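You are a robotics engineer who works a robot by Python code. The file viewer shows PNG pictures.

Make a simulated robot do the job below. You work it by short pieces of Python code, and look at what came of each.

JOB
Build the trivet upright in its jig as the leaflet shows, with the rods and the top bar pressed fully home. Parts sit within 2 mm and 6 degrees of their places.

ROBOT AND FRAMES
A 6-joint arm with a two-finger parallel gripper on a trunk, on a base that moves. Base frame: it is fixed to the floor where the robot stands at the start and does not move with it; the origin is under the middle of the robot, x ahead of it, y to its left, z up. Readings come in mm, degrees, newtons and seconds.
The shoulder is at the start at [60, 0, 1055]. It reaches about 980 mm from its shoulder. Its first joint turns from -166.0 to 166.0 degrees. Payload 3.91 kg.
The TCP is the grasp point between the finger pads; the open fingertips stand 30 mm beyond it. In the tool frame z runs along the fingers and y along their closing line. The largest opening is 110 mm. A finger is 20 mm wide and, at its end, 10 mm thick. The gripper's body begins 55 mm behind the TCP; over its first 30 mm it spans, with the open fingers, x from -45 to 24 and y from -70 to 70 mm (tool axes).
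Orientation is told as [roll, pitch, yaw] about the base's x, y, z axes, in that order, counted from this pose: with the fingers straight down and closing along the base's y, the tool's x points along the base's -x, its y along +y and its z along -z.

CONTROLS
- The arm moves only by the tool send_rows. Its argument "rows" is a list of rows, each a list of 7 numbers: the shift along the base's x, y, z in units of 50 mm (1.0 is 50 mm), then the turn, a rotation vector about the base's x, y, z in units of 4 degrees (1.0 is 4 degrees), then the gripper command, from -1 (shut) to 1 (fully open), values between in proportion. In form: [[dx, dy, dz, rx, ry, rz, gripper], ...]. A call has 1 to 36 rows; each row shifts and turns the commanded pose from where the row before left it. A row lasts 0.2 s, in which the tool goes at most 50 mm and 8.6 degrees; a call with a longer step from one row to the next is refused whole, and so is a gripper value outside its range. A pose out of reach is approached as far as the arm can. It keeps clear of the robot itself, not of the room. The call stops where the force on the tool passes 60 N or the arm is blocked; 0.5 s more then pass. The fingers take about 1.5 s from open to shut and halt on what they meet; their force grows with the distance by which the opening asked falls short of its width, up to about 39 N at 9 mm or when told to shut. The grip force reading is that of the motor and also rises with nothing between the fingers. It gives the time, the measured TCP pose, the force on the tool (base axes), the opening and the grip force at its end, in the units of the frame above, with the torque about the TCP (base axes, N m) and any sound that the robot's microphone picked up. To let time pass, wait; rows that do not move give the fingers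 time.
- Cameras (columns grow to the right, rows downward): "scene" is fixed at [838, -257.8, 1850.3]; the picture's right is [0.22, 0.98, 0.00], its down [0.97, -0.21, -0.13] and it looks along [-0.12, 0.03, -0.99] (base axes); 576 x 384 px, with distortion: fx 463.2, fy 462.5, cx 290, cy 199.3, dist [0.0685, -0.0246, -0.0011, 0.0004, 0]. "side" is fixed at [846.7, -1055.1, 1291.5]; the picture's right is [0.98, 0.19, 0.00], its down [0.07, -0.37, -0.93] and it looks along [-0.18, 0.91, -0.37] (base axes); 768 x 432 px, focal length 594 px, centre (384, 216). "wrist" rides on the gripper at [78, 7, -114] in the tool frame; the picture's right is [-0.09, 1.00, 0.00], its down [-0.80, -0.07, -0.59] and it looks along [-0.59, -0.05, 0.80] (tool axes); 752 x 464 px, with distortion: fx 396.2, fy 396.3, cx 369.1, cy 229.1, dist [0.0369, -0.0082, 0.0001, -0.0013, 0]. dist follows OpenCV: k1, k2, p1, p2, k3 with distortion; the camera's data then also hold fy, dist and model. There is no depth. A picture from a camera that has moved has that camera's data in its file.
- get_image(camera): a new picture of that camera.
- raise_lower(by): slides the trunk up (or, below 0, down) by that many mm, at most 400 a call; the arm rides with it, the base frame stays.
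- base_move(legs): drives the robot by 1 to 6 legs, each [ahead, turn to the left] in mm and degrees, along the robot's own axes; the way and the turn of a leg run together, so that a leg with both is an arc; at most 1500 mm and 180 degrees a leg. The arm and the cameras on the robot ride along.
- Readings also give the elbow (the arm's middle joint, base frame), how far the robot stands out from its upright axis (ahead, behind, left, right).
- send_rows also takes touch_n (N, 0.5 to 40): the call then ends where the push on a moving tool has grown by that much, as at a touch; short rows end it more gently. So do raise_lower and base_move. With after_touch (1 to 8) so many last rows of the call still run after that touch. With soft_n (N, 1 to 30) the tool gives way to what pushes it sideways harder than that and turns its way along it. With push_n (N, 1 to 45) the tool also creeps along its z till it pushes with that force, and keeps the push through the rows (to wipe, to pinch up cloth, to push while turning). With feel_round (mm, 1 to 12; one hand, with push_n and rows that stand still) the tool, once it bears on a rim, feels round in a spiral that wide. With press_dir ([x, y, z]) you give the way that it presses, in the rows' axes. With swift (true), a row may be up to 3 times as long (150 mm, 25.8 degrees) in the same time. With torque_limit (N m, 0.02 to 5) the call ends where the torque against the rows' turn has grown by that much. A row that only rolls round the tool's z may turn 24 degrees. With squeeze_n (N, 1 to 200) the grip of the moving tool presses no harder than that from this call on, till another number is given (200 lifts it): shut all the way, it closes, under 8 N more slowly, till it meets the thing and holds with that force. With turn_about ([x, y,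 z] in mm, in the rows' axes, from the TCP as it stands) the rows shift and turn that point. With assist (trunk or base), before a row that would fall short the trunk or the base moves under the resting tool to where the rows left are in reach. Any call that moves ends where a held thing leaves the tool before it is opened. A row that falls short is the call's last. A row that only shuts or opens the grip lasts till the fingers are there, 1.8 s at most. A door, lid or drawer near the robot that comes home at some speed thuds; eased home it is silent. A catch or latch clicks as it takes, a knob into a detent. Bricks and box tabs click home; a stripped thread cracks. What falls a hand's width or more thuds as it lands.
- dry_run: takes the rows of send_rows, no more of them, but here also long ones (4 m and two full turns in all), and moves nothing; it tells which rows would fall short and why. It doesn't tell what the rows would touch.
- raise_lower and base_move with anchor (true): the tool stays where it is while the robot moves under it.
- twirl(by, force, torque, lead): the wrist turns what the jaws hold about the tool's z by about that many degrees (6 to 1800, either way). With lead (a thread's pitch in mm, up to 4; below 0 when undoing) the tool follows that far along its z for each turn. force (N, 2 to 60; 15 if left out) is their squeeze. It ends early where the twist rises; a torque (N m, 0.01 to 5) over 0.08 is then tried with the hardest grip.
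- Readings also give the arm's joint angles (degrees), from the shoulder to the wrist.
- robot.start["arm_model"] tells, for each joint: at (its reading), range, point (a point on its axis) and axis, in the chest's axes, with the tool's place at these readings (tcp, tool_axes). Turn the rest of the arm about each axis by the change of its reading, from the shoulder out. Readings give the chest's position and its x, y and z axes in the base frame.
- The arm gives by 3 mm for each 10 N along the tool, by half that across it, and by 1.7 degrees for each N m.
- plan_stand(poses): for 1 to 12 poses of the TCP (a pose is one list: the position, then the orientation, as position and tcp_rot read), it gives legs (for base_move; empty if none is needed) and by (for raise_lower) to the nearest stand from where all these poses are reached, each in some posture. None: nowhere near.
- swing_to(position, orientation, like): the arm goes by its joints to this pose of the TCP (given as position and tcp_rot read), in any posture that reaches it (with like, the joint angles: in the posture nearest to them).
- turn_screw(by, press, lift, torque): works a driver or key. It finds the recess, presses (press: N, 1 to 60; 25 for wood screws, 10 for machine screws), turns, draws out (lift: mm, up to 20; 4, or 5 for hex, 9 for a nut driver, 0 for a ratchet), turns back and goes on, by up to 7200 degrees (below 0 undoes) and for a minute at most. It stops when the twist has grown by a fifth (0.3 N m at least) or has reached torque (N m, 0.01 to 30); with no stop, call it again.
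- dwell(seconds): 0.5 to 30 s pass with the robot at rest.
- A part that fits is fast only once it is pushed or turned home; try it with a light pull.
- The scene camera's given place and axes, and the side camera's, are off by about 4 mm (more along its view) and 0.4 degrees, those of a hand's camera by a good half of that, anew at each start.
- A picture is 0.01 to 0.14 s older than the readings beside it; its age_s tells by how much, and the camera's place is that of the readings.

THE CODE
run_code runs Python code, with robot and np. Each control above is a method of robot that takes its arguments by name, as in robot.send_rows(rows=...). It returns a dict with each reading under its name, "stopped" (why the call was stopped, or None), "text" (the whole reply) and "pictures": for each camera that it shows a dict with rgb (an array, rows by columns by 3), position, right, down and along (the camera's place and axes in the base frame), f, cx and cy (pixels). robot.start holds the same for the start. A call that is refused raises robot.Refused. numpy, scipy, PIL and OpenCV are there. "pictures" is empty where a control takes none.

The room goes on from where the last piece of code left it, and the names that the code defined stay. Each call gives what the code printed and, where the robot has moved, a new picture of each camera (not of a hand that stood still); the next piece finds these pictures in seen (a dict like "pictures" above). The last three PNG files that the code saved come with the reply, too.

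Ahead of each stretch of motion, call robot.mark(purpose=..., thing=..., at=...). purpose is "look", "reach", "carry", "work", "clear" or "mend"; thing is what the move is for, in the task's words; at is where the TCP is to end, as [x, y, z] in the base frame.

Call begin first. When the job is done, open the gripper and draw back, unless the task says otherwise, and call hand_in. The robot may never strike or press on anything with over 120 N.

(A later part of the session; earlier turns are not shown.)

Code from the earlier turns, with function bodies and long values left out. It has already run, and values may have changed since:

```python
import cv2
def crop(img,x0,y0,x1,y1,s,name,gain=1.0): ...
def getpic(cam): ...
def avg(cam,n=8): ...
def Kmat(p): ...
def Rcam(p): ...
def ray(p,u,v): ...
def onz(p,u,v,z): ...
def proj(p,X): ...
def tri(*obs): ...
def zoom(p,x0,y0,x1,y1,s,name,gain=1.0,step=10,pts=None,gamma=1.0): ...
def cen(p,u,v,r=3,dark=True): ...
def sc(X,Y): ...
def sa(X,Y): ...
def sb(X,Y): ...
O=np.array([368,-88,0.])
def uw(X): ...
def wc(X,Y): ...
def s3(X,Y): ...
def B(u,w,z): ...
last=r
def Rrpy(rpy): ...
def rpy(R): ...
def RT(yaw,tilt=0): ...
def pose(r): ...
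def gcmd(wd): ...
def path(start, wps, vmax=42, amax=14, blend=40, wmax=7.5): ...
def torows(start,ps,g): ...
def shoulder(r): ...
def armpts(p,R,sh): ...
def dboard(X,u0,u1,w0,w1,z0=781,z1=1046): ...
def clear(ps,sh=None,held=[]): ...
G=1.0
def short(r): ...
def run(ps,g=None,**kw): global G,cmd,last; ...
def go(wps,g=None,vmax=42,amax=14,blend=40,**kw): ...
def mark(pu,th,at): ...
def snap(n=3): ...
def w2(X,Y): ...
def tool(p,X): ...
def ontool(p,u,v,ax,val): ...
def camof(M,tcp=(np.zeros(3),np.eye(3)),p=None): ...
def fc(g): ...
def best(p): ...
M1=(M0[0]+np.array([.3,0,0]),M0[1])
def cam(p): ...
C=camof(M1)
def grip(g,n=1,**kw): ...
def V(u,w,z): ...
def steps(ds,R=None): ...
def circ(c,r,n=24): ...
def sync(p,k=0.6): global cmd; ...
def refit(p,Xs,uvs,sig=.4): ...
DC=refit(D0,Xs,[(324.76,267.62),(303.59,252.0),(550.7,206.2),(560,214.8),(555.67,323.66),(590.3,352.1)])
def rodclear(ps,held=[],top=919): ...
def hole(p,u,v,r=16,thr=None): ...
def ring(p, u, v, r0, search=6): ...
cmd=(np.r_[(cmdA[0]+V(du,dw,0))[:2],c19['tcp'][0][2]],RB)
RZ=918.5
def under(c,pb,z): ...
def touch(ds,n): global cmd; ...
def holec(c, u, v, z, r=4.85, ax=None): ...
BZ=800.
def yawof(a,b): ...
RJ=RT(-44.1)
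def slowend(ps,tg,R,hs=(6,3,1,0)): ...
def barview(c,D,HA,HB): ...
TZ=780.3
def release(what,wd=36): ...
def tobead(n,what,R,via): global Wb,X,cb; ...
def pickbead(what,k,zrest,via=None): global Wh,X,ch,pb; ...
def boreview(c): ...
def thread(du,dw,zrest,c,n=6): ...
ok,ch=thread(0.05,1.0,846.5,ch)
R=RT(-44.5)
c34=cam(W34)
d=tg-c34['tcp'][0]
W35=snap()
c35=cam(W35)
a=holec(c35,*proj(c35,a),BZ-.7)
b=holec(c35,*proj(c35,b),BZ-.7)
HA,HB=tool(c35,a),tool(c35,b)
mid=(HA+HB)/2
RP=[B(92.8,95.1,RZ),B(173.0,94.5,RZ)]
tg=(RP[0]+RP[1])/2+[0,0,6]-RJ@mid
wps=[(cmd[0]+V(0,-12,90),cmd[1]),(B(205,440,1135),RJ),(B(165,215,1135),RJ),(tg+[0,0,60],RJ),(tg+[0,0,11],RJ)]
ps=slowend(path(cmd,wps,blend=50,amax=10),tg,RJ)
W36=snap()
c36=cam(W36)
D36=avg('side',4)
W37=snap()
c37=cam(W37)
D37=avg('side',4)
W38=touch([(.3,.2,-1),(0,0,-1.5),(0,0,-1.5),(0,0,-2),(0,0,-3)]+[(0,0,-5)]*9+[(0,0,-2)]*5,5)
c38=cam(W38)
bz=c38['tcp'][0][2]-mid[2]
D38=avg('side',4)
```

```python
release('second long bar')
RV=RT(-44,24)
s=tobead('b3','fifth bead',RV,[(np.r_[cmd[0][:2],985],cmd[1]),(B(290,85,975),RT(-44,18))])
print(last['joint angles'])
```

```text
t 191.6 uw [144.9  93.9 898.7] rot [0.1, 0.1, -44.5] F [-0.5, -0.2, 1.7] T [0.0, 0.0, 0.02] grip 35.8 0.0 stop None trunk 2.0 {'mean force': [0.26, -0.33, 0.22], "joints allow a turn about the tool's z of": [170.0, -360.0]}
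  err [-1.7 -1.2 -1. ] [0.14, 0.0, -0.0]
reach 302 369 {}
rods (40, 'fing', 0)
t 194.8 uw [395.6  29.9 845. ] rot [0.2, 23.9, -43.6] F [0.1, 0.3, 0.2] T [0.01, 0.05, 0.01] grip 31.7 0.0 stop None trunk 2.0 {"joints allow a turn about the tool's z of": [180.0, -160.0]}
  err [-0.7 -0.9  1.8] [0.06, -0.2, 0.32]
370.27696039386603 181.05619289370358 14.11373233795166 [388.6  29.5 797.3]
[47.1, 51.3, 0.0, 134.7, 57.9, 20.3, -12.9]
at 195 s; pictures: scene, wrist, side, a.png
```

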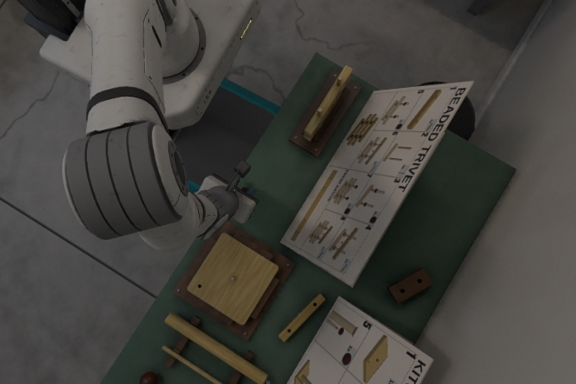

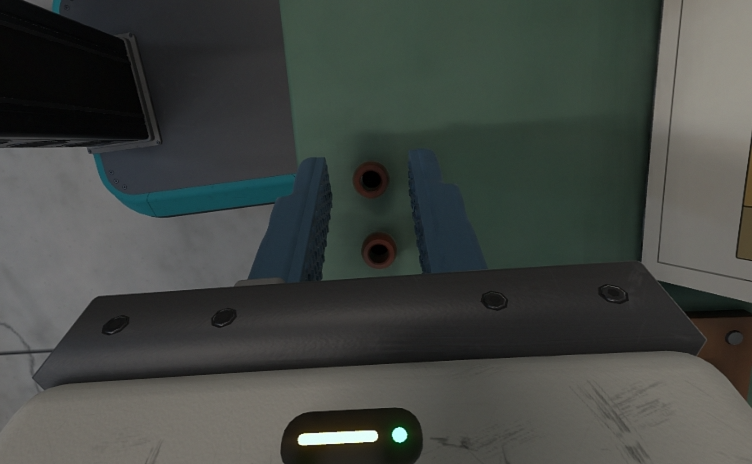

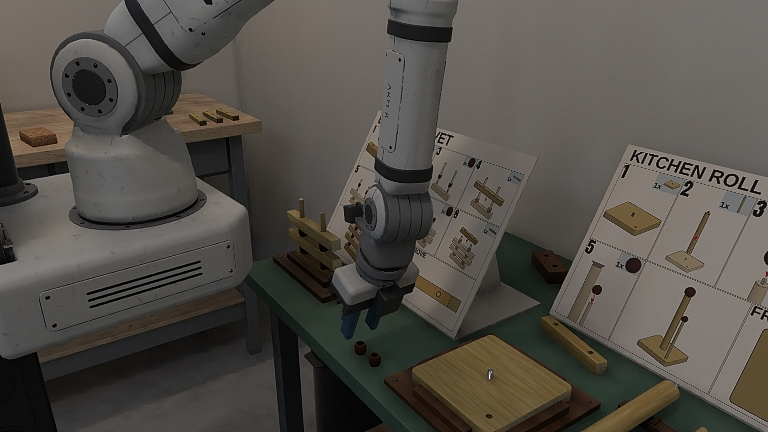

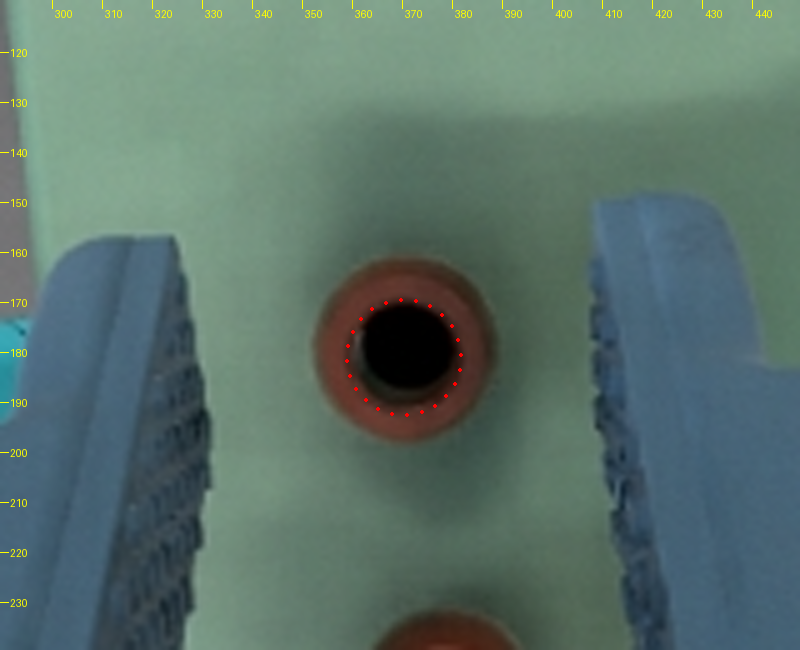

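```python
pickbead('fifth bead',0,882.5)
print(last['joint angles'])
```

```text
t 196.6 uw [396.9  29.2 812.5] rot [0.2, 23.9, -43.6] F [-0.3, -0.1, -0.3] T [-0.01, -0.01, -0.01] grip 31.7 0.0 stop None trunk 2.0 {"joints allow a turn about the tool's z of": [190.0, -150.0]}
  err [ 0.3 -1.4  1.2] [0.06, -0.2, 0.32]
t 198.0 uw [395.9  28.2 813.7] rot [0.1, 24.1, -44.0] F [-0.7, 1.1, -0.2] T [0.0, 0.04, 0.03] grip 16.5 19.0 stop None trunk 2.0 {'mean force': [-0.04, 0.05, 0.29], "joints allow a turn about the tool's z of": [190.0, -150.0]}
  err [-0.7 -2.4  2.4] [0.14, 0.01, -0.04]
368.20504848519465 181.17797083391363 bead bottom in tool [-4.4  0.  35.7]
reach 308 377 {}
rods (17, 'held', 13)
t 202.1 uw [101.   93.8 958.3] rot [0.1, 24.1, -44.0] F [-0.6, -0.5, 0.2] T [-0.02, -0.03, -0.01] grip 16.5 20.0 stop None trunk 2.0 {"joints allow a turn about the tool's z of": [160.0, -180.0]}
  err [-2.3 -1.3 -0.6] [0.14, 0.01, -0.04]
bead bottom [ 92.1  94.4 923.6] pred px [370.1 176. ]
[-7.9, 30.4, 0.0, 143.4, 87.5, 23.5, 15.1]
at 202 s; pictures: scene, wrist, side, b.png
```

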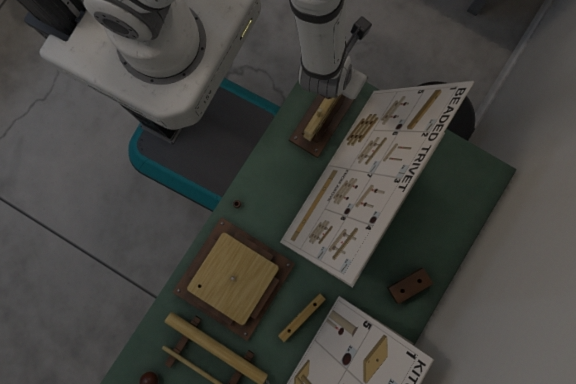

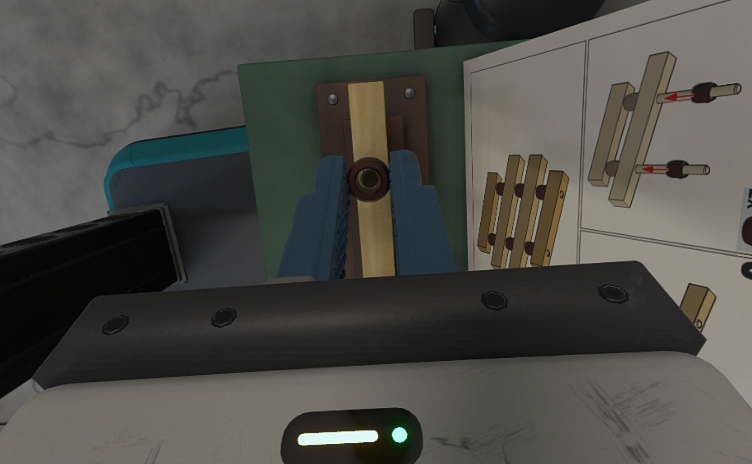

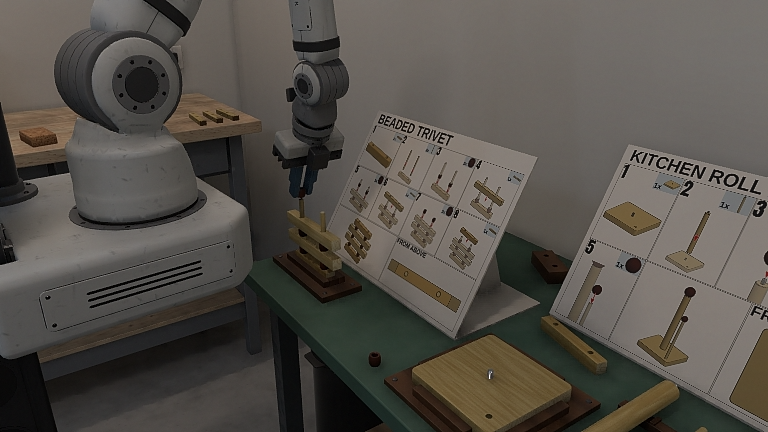

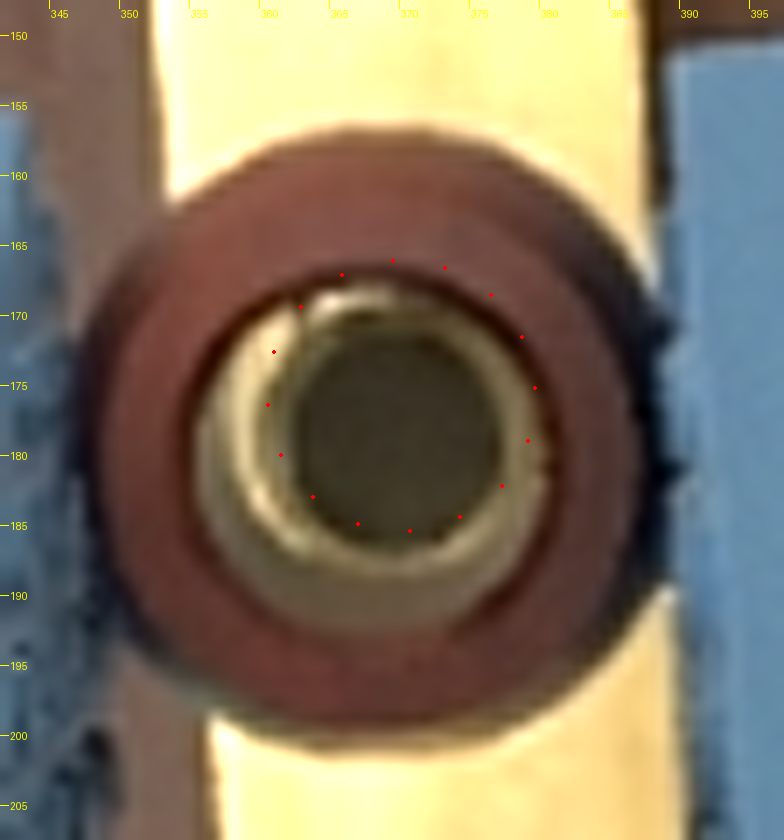

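```python
ok,ch=thread(1.0,-0.15,882.5,ch)
if ok:
    release('fifth bead',32)
    s=tobead('b5','sixth bead',RV,[(np.r_[cmd[0][:2],985],cmd[1]),(B(280,90,975),RV)])
```

```text
t 205.9 uw [103.5  93.7 917.3] rot [0.2, 24.0, -43.9] F [-0.6, -0.3, 2.4] T [0.07, 0.01, -0.03] grip 16.5 20.1 stop stopped in row 15: the force on the tool changed by as much as was asked; the commanded pose now lies on the row's line, as far along as the tool got trunk 2.0 {"joints allow a turn about the tool's z of": [170.0, -170.0], 'stopped in row 15': "the force on the tool changed by as much as was asked; the commanded pose now lies on the row's line, as far along as the tool got"}
bead bottom [ 93.7  93.5 882.5]
t 206.6 uw [103.4  93.7 917.1] rot [0.2, 23.9, -44.0] F [0.1, 0.6, 0.1] T [0.01, 0.01, 0.01] grip 31.9 0.0 stop None trunk 2.0 {'mean force': [0.07, 0.17, 0.48], "joints allow a turn about the tool's z of": [170.0, -170.0]}
  err [-0.9 -1.2  0.1] [0.06, -0.2, -0.08]
reach 306 393 {}
rods (39, 'fing', 1)
t 210.1 uw [428.7  29.5 843.9] rot [0.3, 24.0, -43.9] F [0.1, 0.0, -0.1] T [0.02, 0.02, -0.03] grip 31.9 0.1 stop None trunk 2.0 {"joints allow a turn about the tool's z of": [170.0, -170.0]}
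  err [-2.6 -2.5  0.7] [0.2, -0.19, -0.02]
371.9552691931766 183.47763628960766 13.355193138122559 [422.8  30.7 797.3]
at 210 s; pictures: scene, wrist, side, a.png
```

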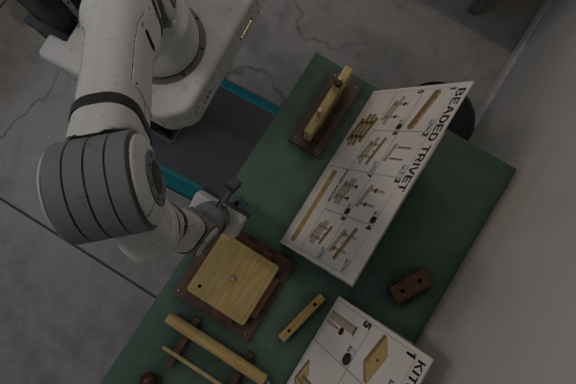

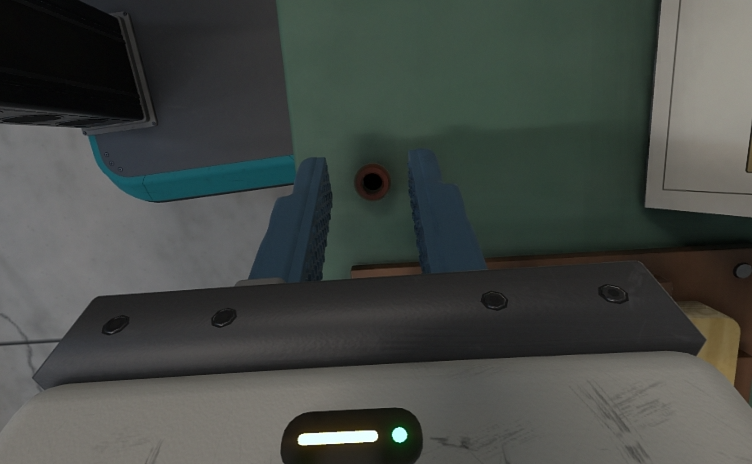

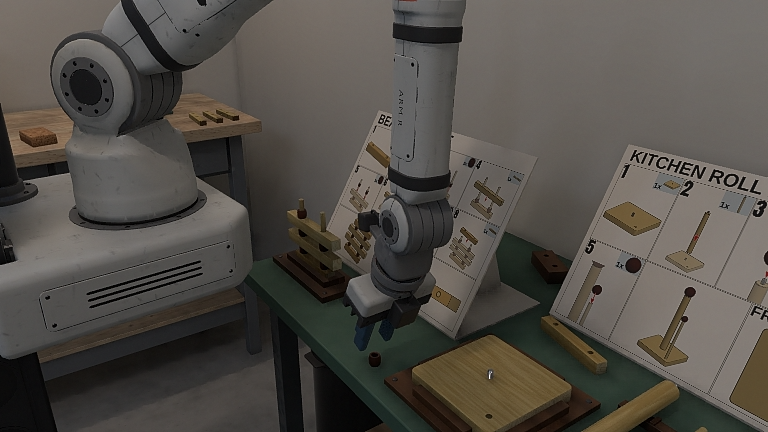

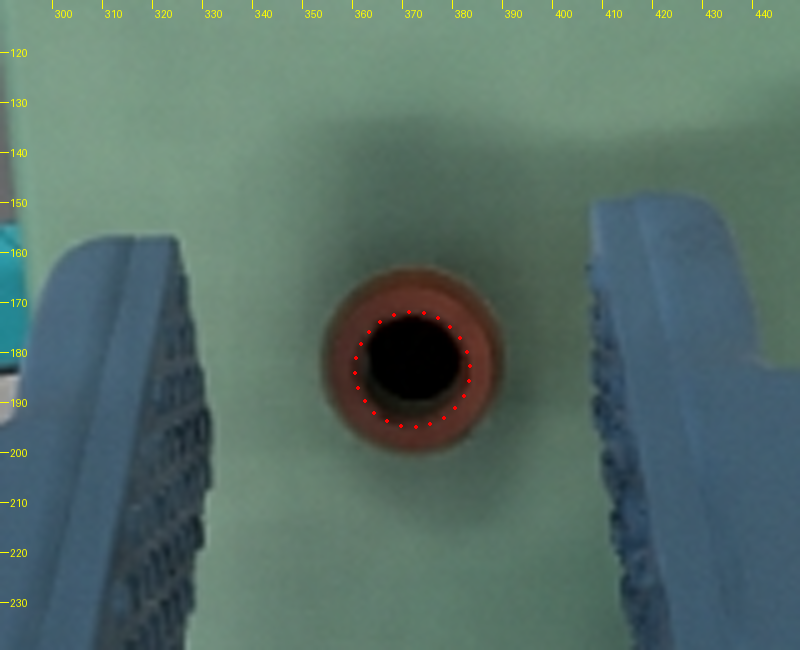

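```python
pickbead('sixth bead',1,882.5)
```

```text
t 211.9 uw [432.7  32.4 812.4] rot [0.3, 24.1, -43.9] F [-0.3, -0.3, -0.1] T [-0.02, -0.01, 0.0] grip 31.9 0.1 stop None trunk 2.0 {"joints allow a turn about the tool's z of": [180.0, -160.0]}
  err [0.4 0.  0.3] [0.27, -0.12, -0.02]
t 213.3 uw [431.2  31.4 812. ] rot [0.2, 24.0, -44.0] F [0.6, 0.3, 1.9] T [0.01, 0.03, -0.01] grip 16.5 23.9 stop None trunk 2.0 {'mean force': [-0.08, 0.01, 0.4], "joints allow a turn about the tool's z of": [180.0, -160.0]}
  err [-1.1 -1.  -0.1] [0.13, -0.13, -0.08]
368.1195566238897 185.33300476939567 bead bottom in tool [-5.1 -0.1 33.7]
reach 308 402 {}
rods (17, 'held', 11)
t 217.0 uw [182.9  94.2 956.2] rot [0.1, 24.1, -43.8] F [0.1, 0.5, -0.5] T [0.0, 0.03, -0.01] grip 16.5 22.7 stop None trunk 2.0 {"joints allow a turn about the tool's z of": [160.0, -180.0]}
  err [ 0.9 -0.4 -1.1] [0.14, 0.01, 0.16]
bead bottom [173.8  94.  923.9] pred px [370.  179.5]
at 217 s; pictures: scene, wrist, side, b.png
```

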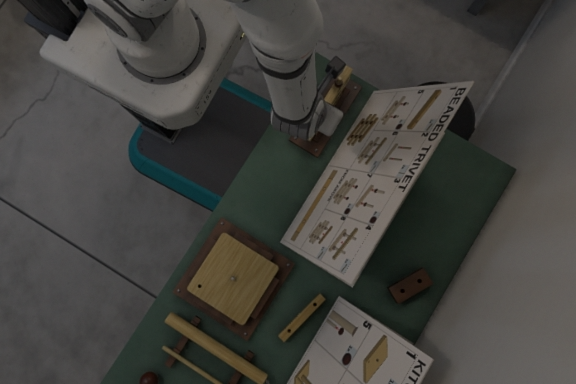

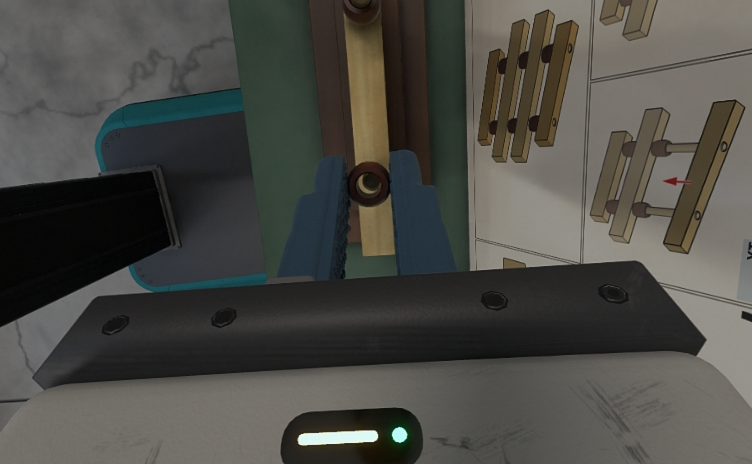

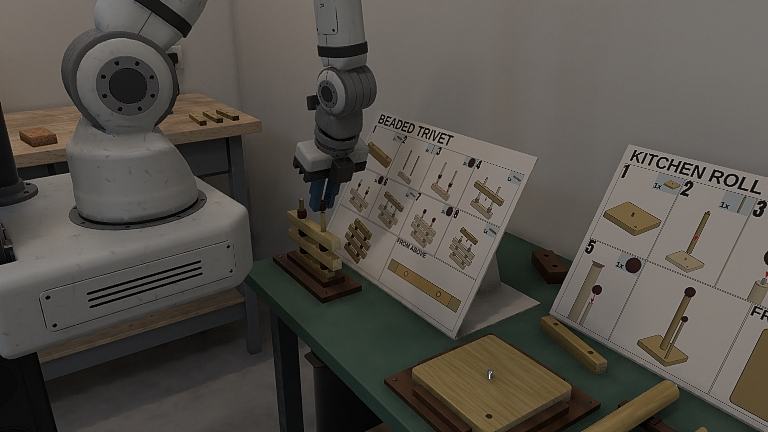

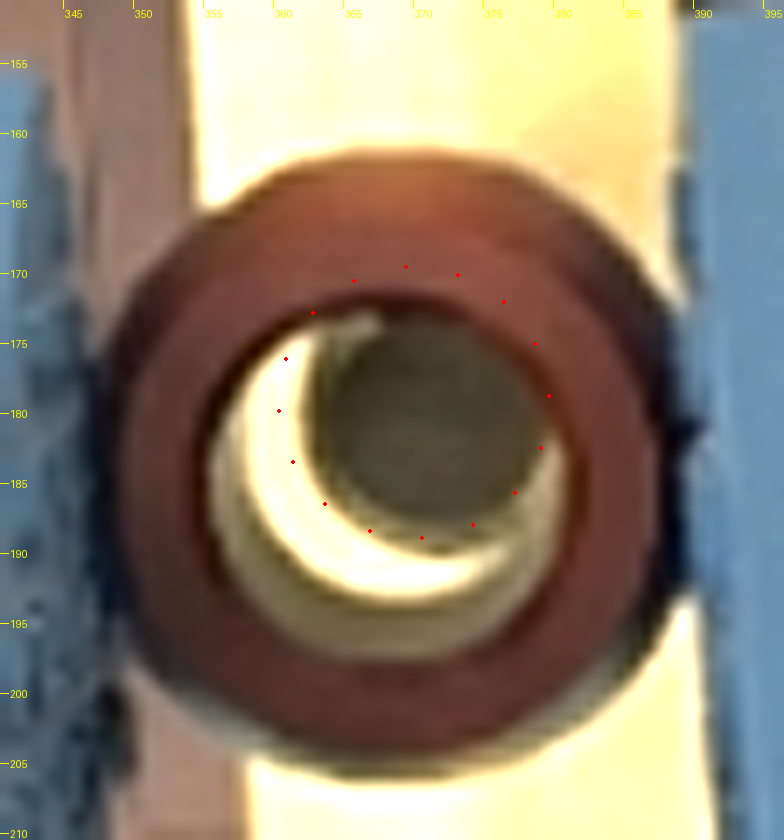

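```python
ok,ch=thread(.2,.55,882.5,ch)
if ok:
    release('sixth bead',36)
    ta,tb=B(523.5,301,799),B(601.3,282.3,799)
    R=RT(yawof(ta,tb));tg=np.r_[((ta+tb)/2)[:2],TZ+6+30]
    wps=[(np.r_[cmd[0][:2],985],cmd[1]),(B(420,120,965),RT(-50,8)),(B(585,200,935),R),(tg+V(12,-4,75),R),(tg+V(2,0,40),R)]
    ps=path(cmd,wps,blend=45);clear(ps);rodclear(ps[4:]);print(len(ps))
    print(robot.dry_run(rows=torows(cmd,ps,G))['text']);clear([(tg,R)])
```

```text
t 220.7 uw [181.3  94.  915.6] rot [0.2, 24.1, -43.8] F [0.3, 0.9, 2.6] T [-0.02, -0.02, 0.03] grip 16.5 22.8 stop stopped in row 15: the force on the tool changed by as much as was asked; the commanded pose now lies on the row's line, as far along as the tool got trunk 2.0 {"joints allow a turn about the tool's z of": [170.0, -170.0], 'stopped in row 15': "the force on the tool changed by as much as was asked; the commanded pose now lies on the row's line, as far along as the tool got"}
bead bottom [172.5  94.6 882.8]
t 221.6 uw [181.3  94.1 915.4] rot [0.2, 24.1, -43.8] F [-0.2, -0.6, 0.2] T [0.0, 0.04, 0.01] grip 35.7 0.1 stop None trunk 2.0 {'mean force': [0.08, 0.08, 0.58], "joints allow a turn about the tool's z of": [170.0, -170.0]}
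  err [-1.  -1.  -0.2] [0.2, -0.05, 0.12]
reach 310 607 {('leaf1', 'body'): (69, 9), ('leaf1', 'fing'): (61, 9), ('leaf1', 'cam'): (20, 15), ('leaf2', 'body'): (42, 17), ('leaf2', 'fing'): (36, 17), ('leaf1', 'wrist'): (69, 17)}
rods (86, 'fing', 0)
18
every row is in reach
reach 616 616 {('leaf1', 'fore'): (69, 0), ('leaf2', 'wrist'): (64, 0), ('leaf1', 'wrist'): (67, 0), ('leaf2', 'body'): (22, 0), ('leaf1', 'body'): (70, 0), ('leaf1', 'cam'): (37, 0), ('leaf2', 'fing'): (17, 0)}
at 222 s; pictures: scene, wrist, side
```

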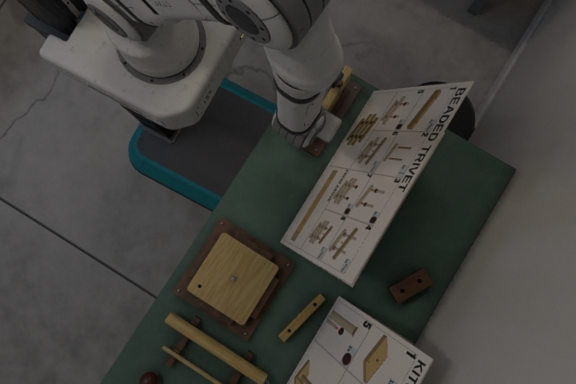

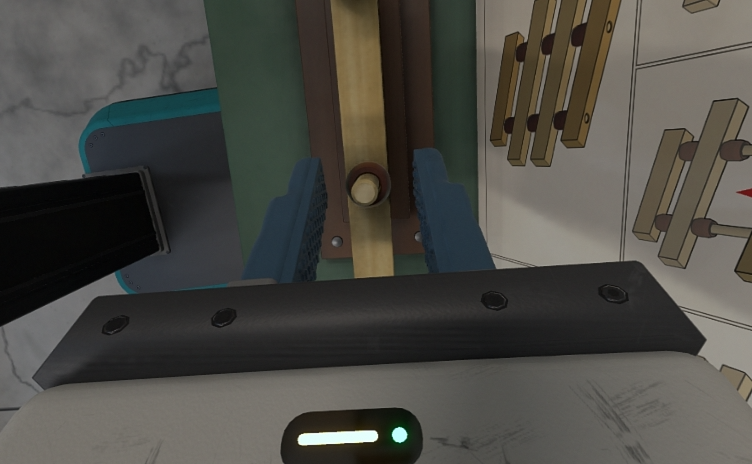

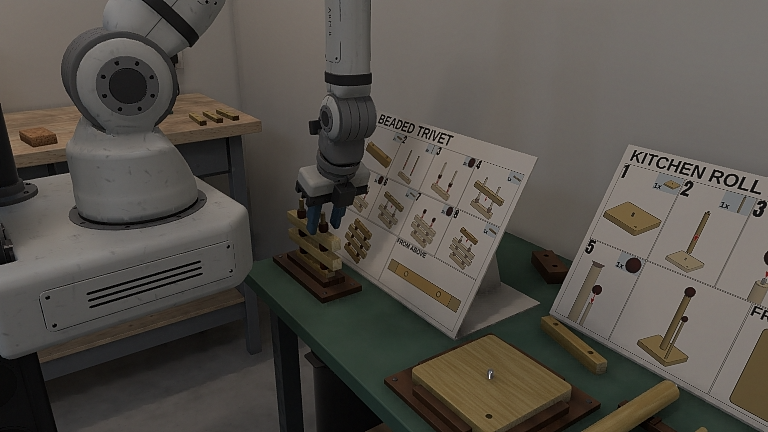

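```python
mark('reach','top bar',tg)
wps=[(np.r_[cmd[0][:2],985],cmd[1]),(B(420,120,960),RT(-50,8)),(B(585,200,925),R),(tg+V(22,-6,65),R),(tg+V(3,0,35),R)]
ps=path(cmd,wps,blend=45);clear(ps)
run(ps,gcmd(36))
W40=snap();c40=cam(W40)
a=holec(c40,*proj(c40,ta),799,4.2);b=holec(c40,*proj(c40,tb),799,4.2);print(uw(a),uw(b),np.linalg.norm(b-a),yawof(a,b))
zoom(W40,280,0,470,290,4,'a.png',2,step=20,pts=np.r_[proj(c40,circ(a,4.2)),proj(c40,circ(b,4.2))])
q=proj(c40,a)
zoom(W40,q[0]-18,q[1]-20,q[0]+18,q[1]+18,20,'b.png',2,step=5,gamma=.6,pts=np.r_[proj(c40,circ(a,4.2)),proj(c40,circ(a-[0,0,18],4.2))])
```

```text
reach 310 609 {('leaf1', 'body'): (66, 9), ('leaf1', 'fing'): (59, 9), ('leaf1', 'cam'): (25, 16), ('leaf2', 'body'): (39, 17), ('leaf2', 'fing'): (33, 17)}
t 225.6 uw [562.8 290.7 847.5] rot [0.1, 0.0, -57.2] F [-0.4, -0.3, 0.2] T [-0.01, 0.0, 0.02] grip 35.7 0.0 stop None trunk 2.0 {"joints allow a turn about the tool's z of": [100.0, -240.0]}
  err [-2.6 -0.9 -3.8] [0.05, -0.08, 0.32]
[523.1 299.  799. ] [601.  280.1 799. ] 80.15996506971307 -57.63751982019479
at 226 s; pictures: scene, wrist, side, a.png, b.png
```

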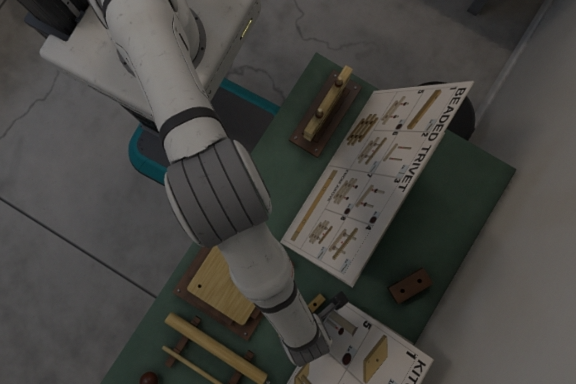

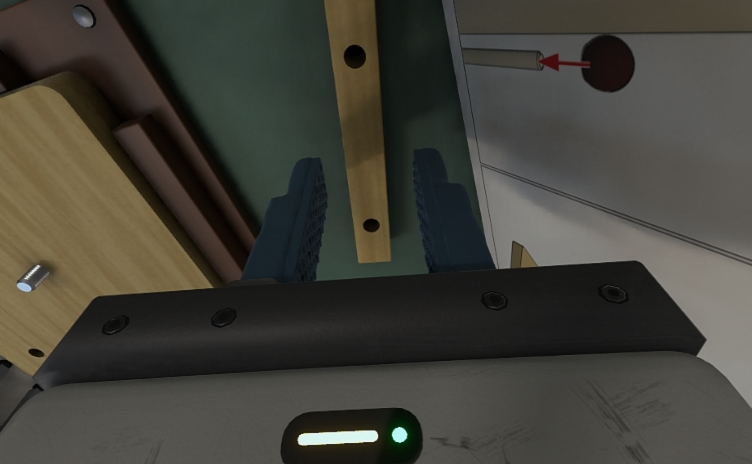

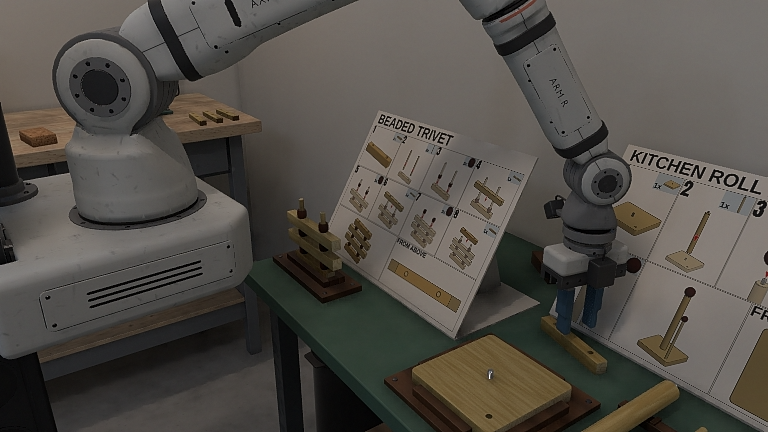

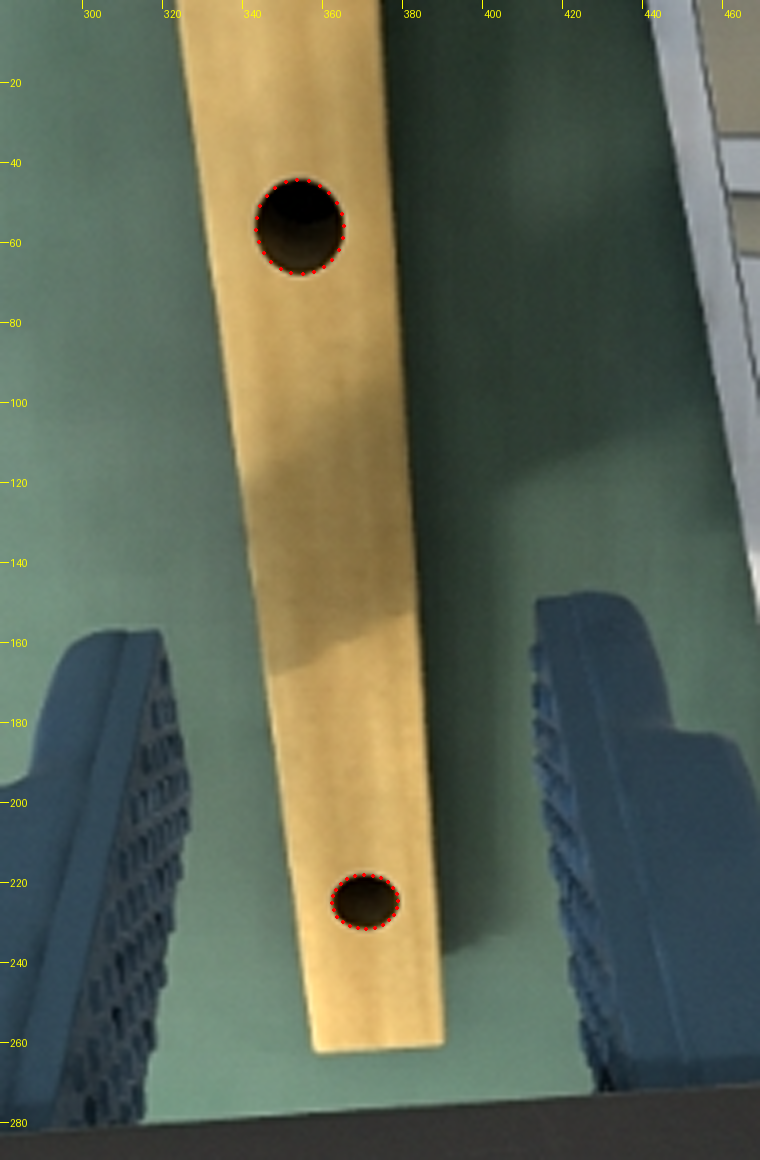

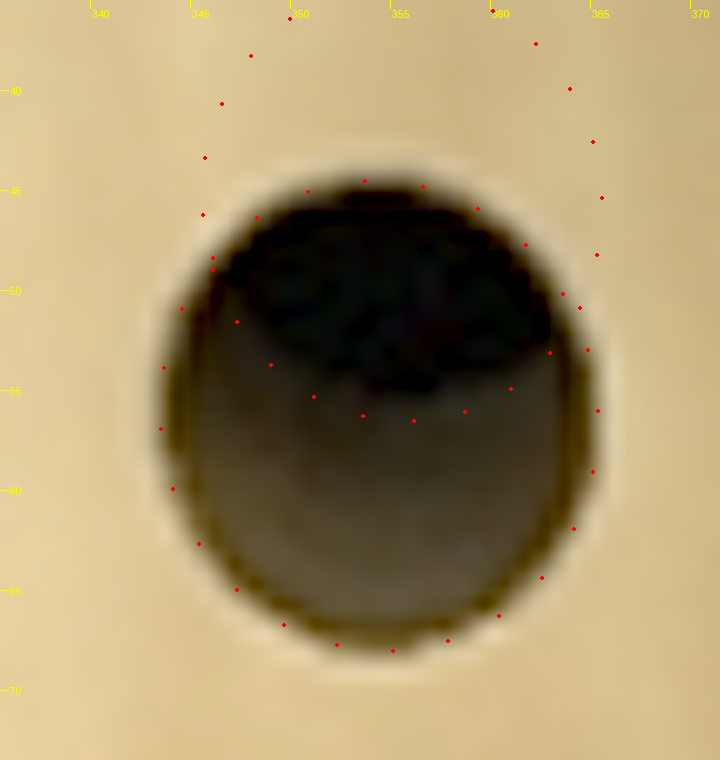

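```python
sync(W40,.5)
ax=(b-a)/np.linalg.norm(b-a)
tg=np.r_[((a+b)/2+3.5*ax)[:2],TZ+6.5+30];d=tg-c40['tcp'][0];print(uw(O+d))
R=RT(yawof(a,b)-.1)
run(path(cmd,[(cmd[0]+d,R)],vmax=8,amax=3),touch_n=4)
assert not last['stopped']
grip(-1,squeeze_n=200)
W41=snap();c41=cam(W41)
a=holec(c41,*proj(c41,a),799.2,4.2);b=holec(c41,*proj(c41,b),799.2,4.2);HA,HB=tool(c41,a),tool(c41,b);print(HA.round(2).tolist(),HB.round(2).tolist(),rpy(c41['tcp'][1]).round(2).tolist())
assert 15<last['grip_width']<19 and abs(HA[1])<1.2 and abs(HB[1])<1.2
sync(W41,.4)
mid=(HA+HB)/2;mid[2]+=20
RJ=RT(-44.3)
tg=(RP[0]+RP[1])/2+[0,0,6]-RJ@mid
mark('carry','top bar',tg-[0,0,6])
wps=[(cmd[0]+V(20,-8,65),R),(B(585,200,930),R),(B(420,135,985),RT(-50)),(tg+V(60,52,28),RJ),(tg+V(8,48,22),RJ)]
ps=path(cmd,wps,blend=45,amax=10);clear(ps,held=[[x,y,38] for x in(-61,69) for y in(-9,9)]);rodclear(ps,[[x,y,38] for x in(-61,-30,0,30,69) for y in(-9,9)])
run(ps)
W42=snap(5);c42=cam(W42);D42=avg('side',6)
zoom(W42,180,20,420,290,4.4,'a.png',1.8,step=20,pts=np.r_[proj(c42,RP),proj(C,circ(HA,4.2)),proj(C,circ(HB,4.2))])
```

```text
[  1.9  -2.6 -30.7]
t 227.5 uw [566.4 288.6 821.7] rot [0.1, 0.2, -57.8] F [-0.5, -0.3, -0.7] T [0.0, 0.02, -0.01] grip 35.7 0.1 stop None trunk 2.0 {"joints allow a turn about the tool's z of": [100.0, -240.0]}
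  err [-0.  -0.3  4.1] [0.22, 0.02, -0.06]
t 228.2 uw [566.4 288.8 821.3] rot [0.1, 0.2, -57.8] F [0.7, -0.3, -0.1] T [0.03, 0.0, 0.01] grip 16.6 38.4 stop None trunk 2.0 {'mean force': [-0.12, 0.07, -0.13], "joints allow a turn about the tool's z of": [100.0, -240.0]}
  err [-0.  -0.1  3.7] [0.22, 0.02, -0.06]
[44.5, -0.27, 21.64] [-35.64, -0.08, 21.41] [0.1, 0.16, -57.76]
reach 356 613 {('leaf2', 'body'): (32, 0), ('leaf1', 'cam'): (29, 2), ('leaf2', 'fing'): (26, 0), ('leaf2', 'held'): (28, 0), ('leaf1', 'held'): (35, 6), ('leaf1', 'body'): (61, 7), ('leaf1', 'fing'): (59, 7)}
rods (42, 'fing', 17)
t 232.5 uw [145.5 142.3 986.4] rot [0.0, 0.2, -44.6] F [0.2, 0.2, -0.5] T [0.01, -0.02, 0.02] grip 16.6 39.2 stop None trunk 2.0 {"joints allow a turn about the tool's z of": [60.0, -280.0]}
  err [ 0.1 -0.7 -1.6] [0.14, 0.14, -0.3]
at 233 s; pictures: scene, wrist, side, a.png
```

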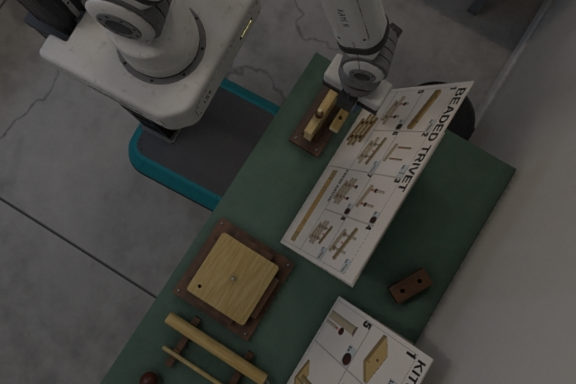

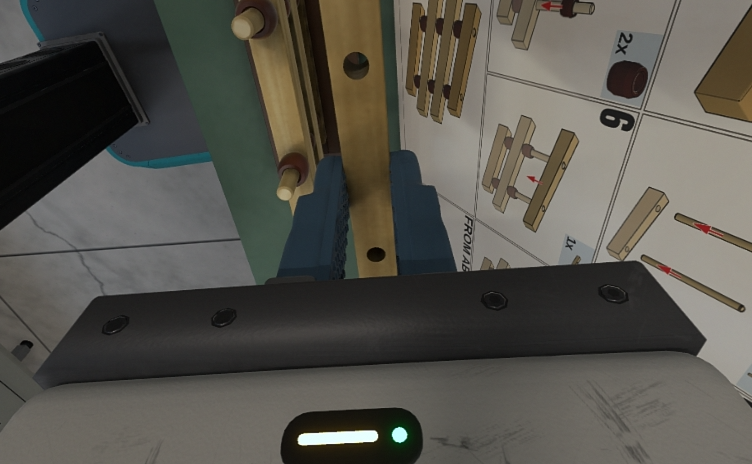

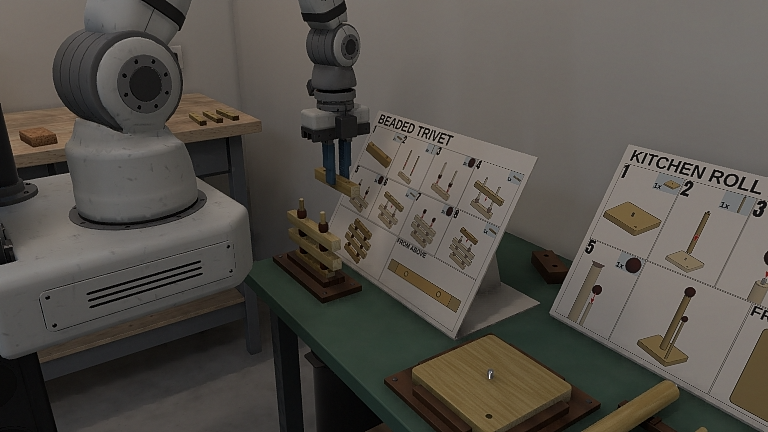

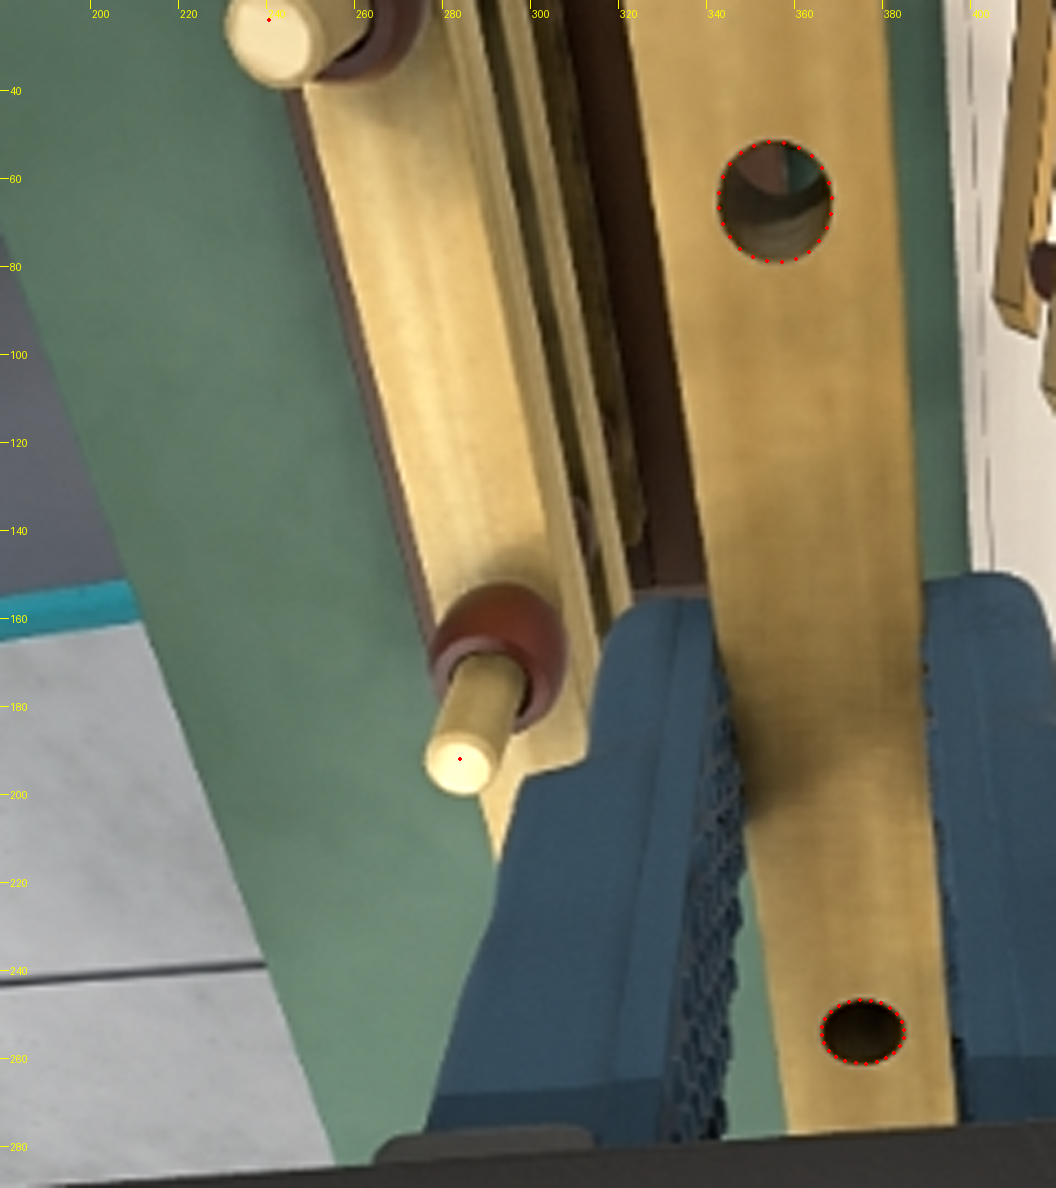

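```python
def rodtop(c,u,v,z,r=3.35):
    img=c['f32'].mean(2).astype(np.float32)
    def f(X):
        o=[]
        for rr in (r-.45,r+.45):
            q=proj(c,circ(X,rr,48)).astype(np.float32)
            o.append(cv2.remap(img,q[None,:,0],q[None,:,1],cv2.INTER_LINEAR)[0])
        return np.tanh((o[0]-o[1])/20).mean()
    X=onz(c,u,v,z)
    for st,n in ((.3,4),(.07,4)):
        s,i,j=max((f(X+V(i*st,j*st,0)),i,j) for i in range(-n,n+1) for j in range(-n,n+1));X=X+V(i*st,j*st,0)
    return X
ra=rodtop(c42,241.3,26.5,RZ);rb=rodtop(c42,284,194,RZ);print(uw(ra).round(2).tolist(),uw(rb).round(2).tolist(),np.linalg.norm(rb-ra),yawof(ra,rb))
Cw=camof(M1,p=W42)
HA=holec(Cw,*proj(C,HA),HA[2],4.2);HB=holec(Cw,*proj(C,HB),HB[2],4.2);print(HA.round(2).tolist(),HB.round(2).tolist())
t,Rt=c42['tcp'];ha,hb=t+Rt@HA,t+Rt@HB;print(uw(ha),uw(hb),yawof(ha,hb),rpy(Rt).round(2).tolist())
zoom(W42,222,8,262,46,18,'a.png',1.5,step=5,pts=proj(c42,circ(ra,3.35)))
zoom(W42,266,176,302,210,18,'b.png',1.5,step=5,pts=proj(c42,circ(rb,3.35)))
zoom(W42,335,40,375,85,18,'c.png',2.5,step=5,pts=np.r_[proj(C,circ(HA,4.15)),proj(C,circ(HA+[0,0,20],4.15))])
for u0,v0,X in((300.7,198.2,ra),(321.7,211.9,rb)):
    q=cen(D42,u0,v0,2,False);print(q,proj(DC,X),uw(tri((DC,*q),(c42,*proj(c42,X)))[0]))
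```

```text
[94.41, 94.9, 918.5] [174.33, 94.15, 918.5] 79.9292581269534 -44.53608229255828
[44.5, -0.27, 21.64] [-35.71, -0.15, 21.41]
[101.8 142.9 965.2] [182.  142.2 965.2] -44.50405190334145 [-0.05, 0.19, -44.59]
(300.99253708836056, 198.73614074617404) [300.7 198.2] [ 94.7  94.9 917.6]
(321.8574270729421, 211.89434599891075) [322.1 211.5] [174.6  93.8 917.9]
at 233 s; pictures: a.png, b.png, c.png
```

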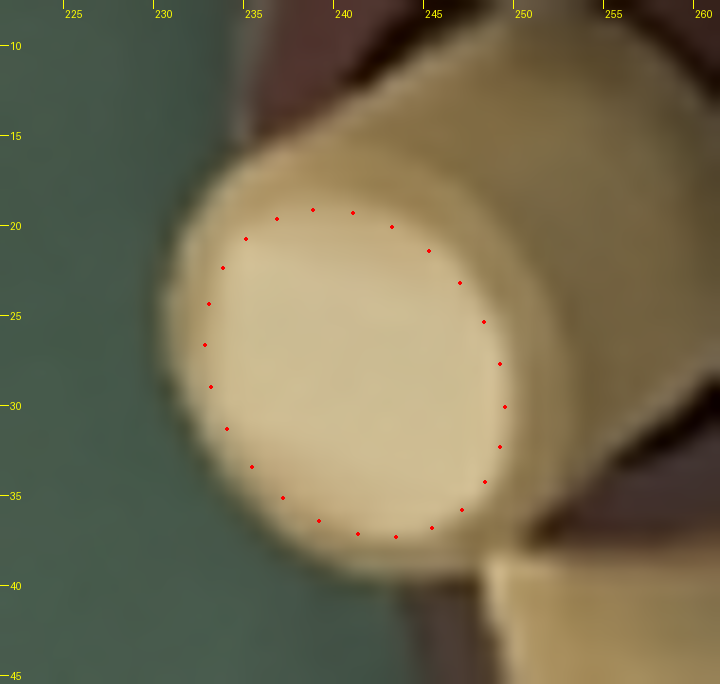

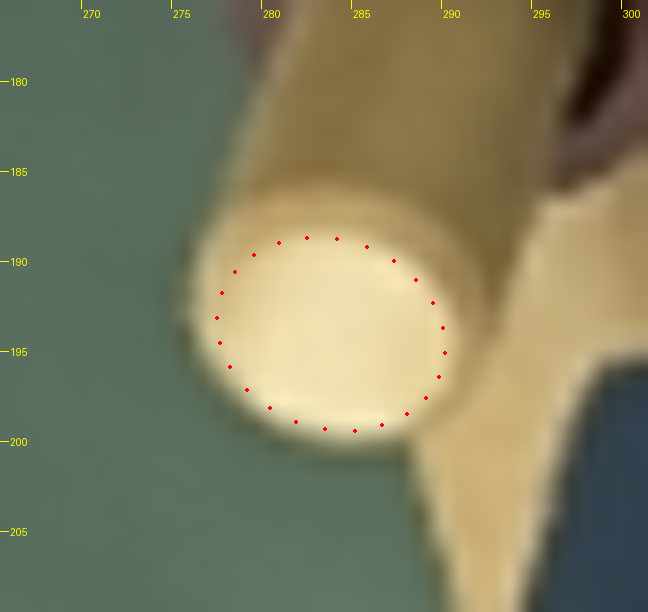

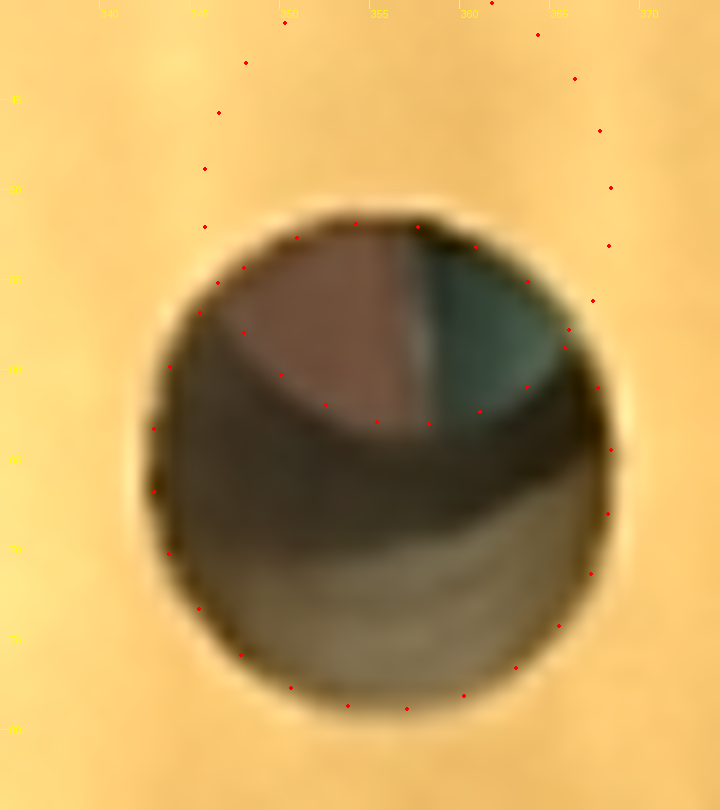

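```python
mid=(HA+HB)/2;mid[2]+=19.3
d=(ra+rb)/2+[0,0,6]-(t+Rt@mid);d=d+V(0.2,0.5,0);print(uw(O+d))
tg=cmd[0]+d
ps=slowend(path(cmd,[(tg+[0,0,5],RJ)],vmax=16,amax=6),tg,RJ,(2.5,1,0))
run(ps)
def topview():
    global Wt,ct
    Wt=snap(6);ct=cam(Wt);D=avg('side',5)
    A=under(ct,HA,RZ-1);Bq=under(ct,HB,RZ);print('holes over',uw(A),uw(Bq),'bottom z',ct['tcp'][0][2]-mid[2],rpy(ct['tcp'][1]).round(2).tolist(),proj(ct,A))
    zoom(Wt,335,35,375,82,18,'a.png',2.5,step=5,gamma=.75,pts=proj(ct,circ(A,4.2,32)))
    zoom(D,280,170,350,230,12,'b.png',2,step=5,pts=proj(DC,[A,Bq,ct['tcp'][0]+ct['tcp'][1]@HA,ct['tcp'][0]+ct['tcp'][1]@HB]))
topview()
```

```text
[ -7.2 -47.5 -21.4]
t 234.6 uw [139.8  95.7 964.9] rot [0.0, 0.2, -44.6] F [0.2, -0.4, -0.1] T [-0.01, 0.0, 0.0] grip 16.6 38.9 stop None trunk 2.0 {"joints allow a turn about the tool's z of": [60.0, -280.0]}
  err [ 1.7  0.2 -1.7] [0.14, 0.14, -0.3]
holes over [ 95.7  95.6 917.5] [175.9  94.9 918.5] bottom z 924.990793254867 [-0.08, 0.21, -44.59] [357.7  47. ]
at 235 s; pictures: scene, wrist, side, a.png, b.png
```

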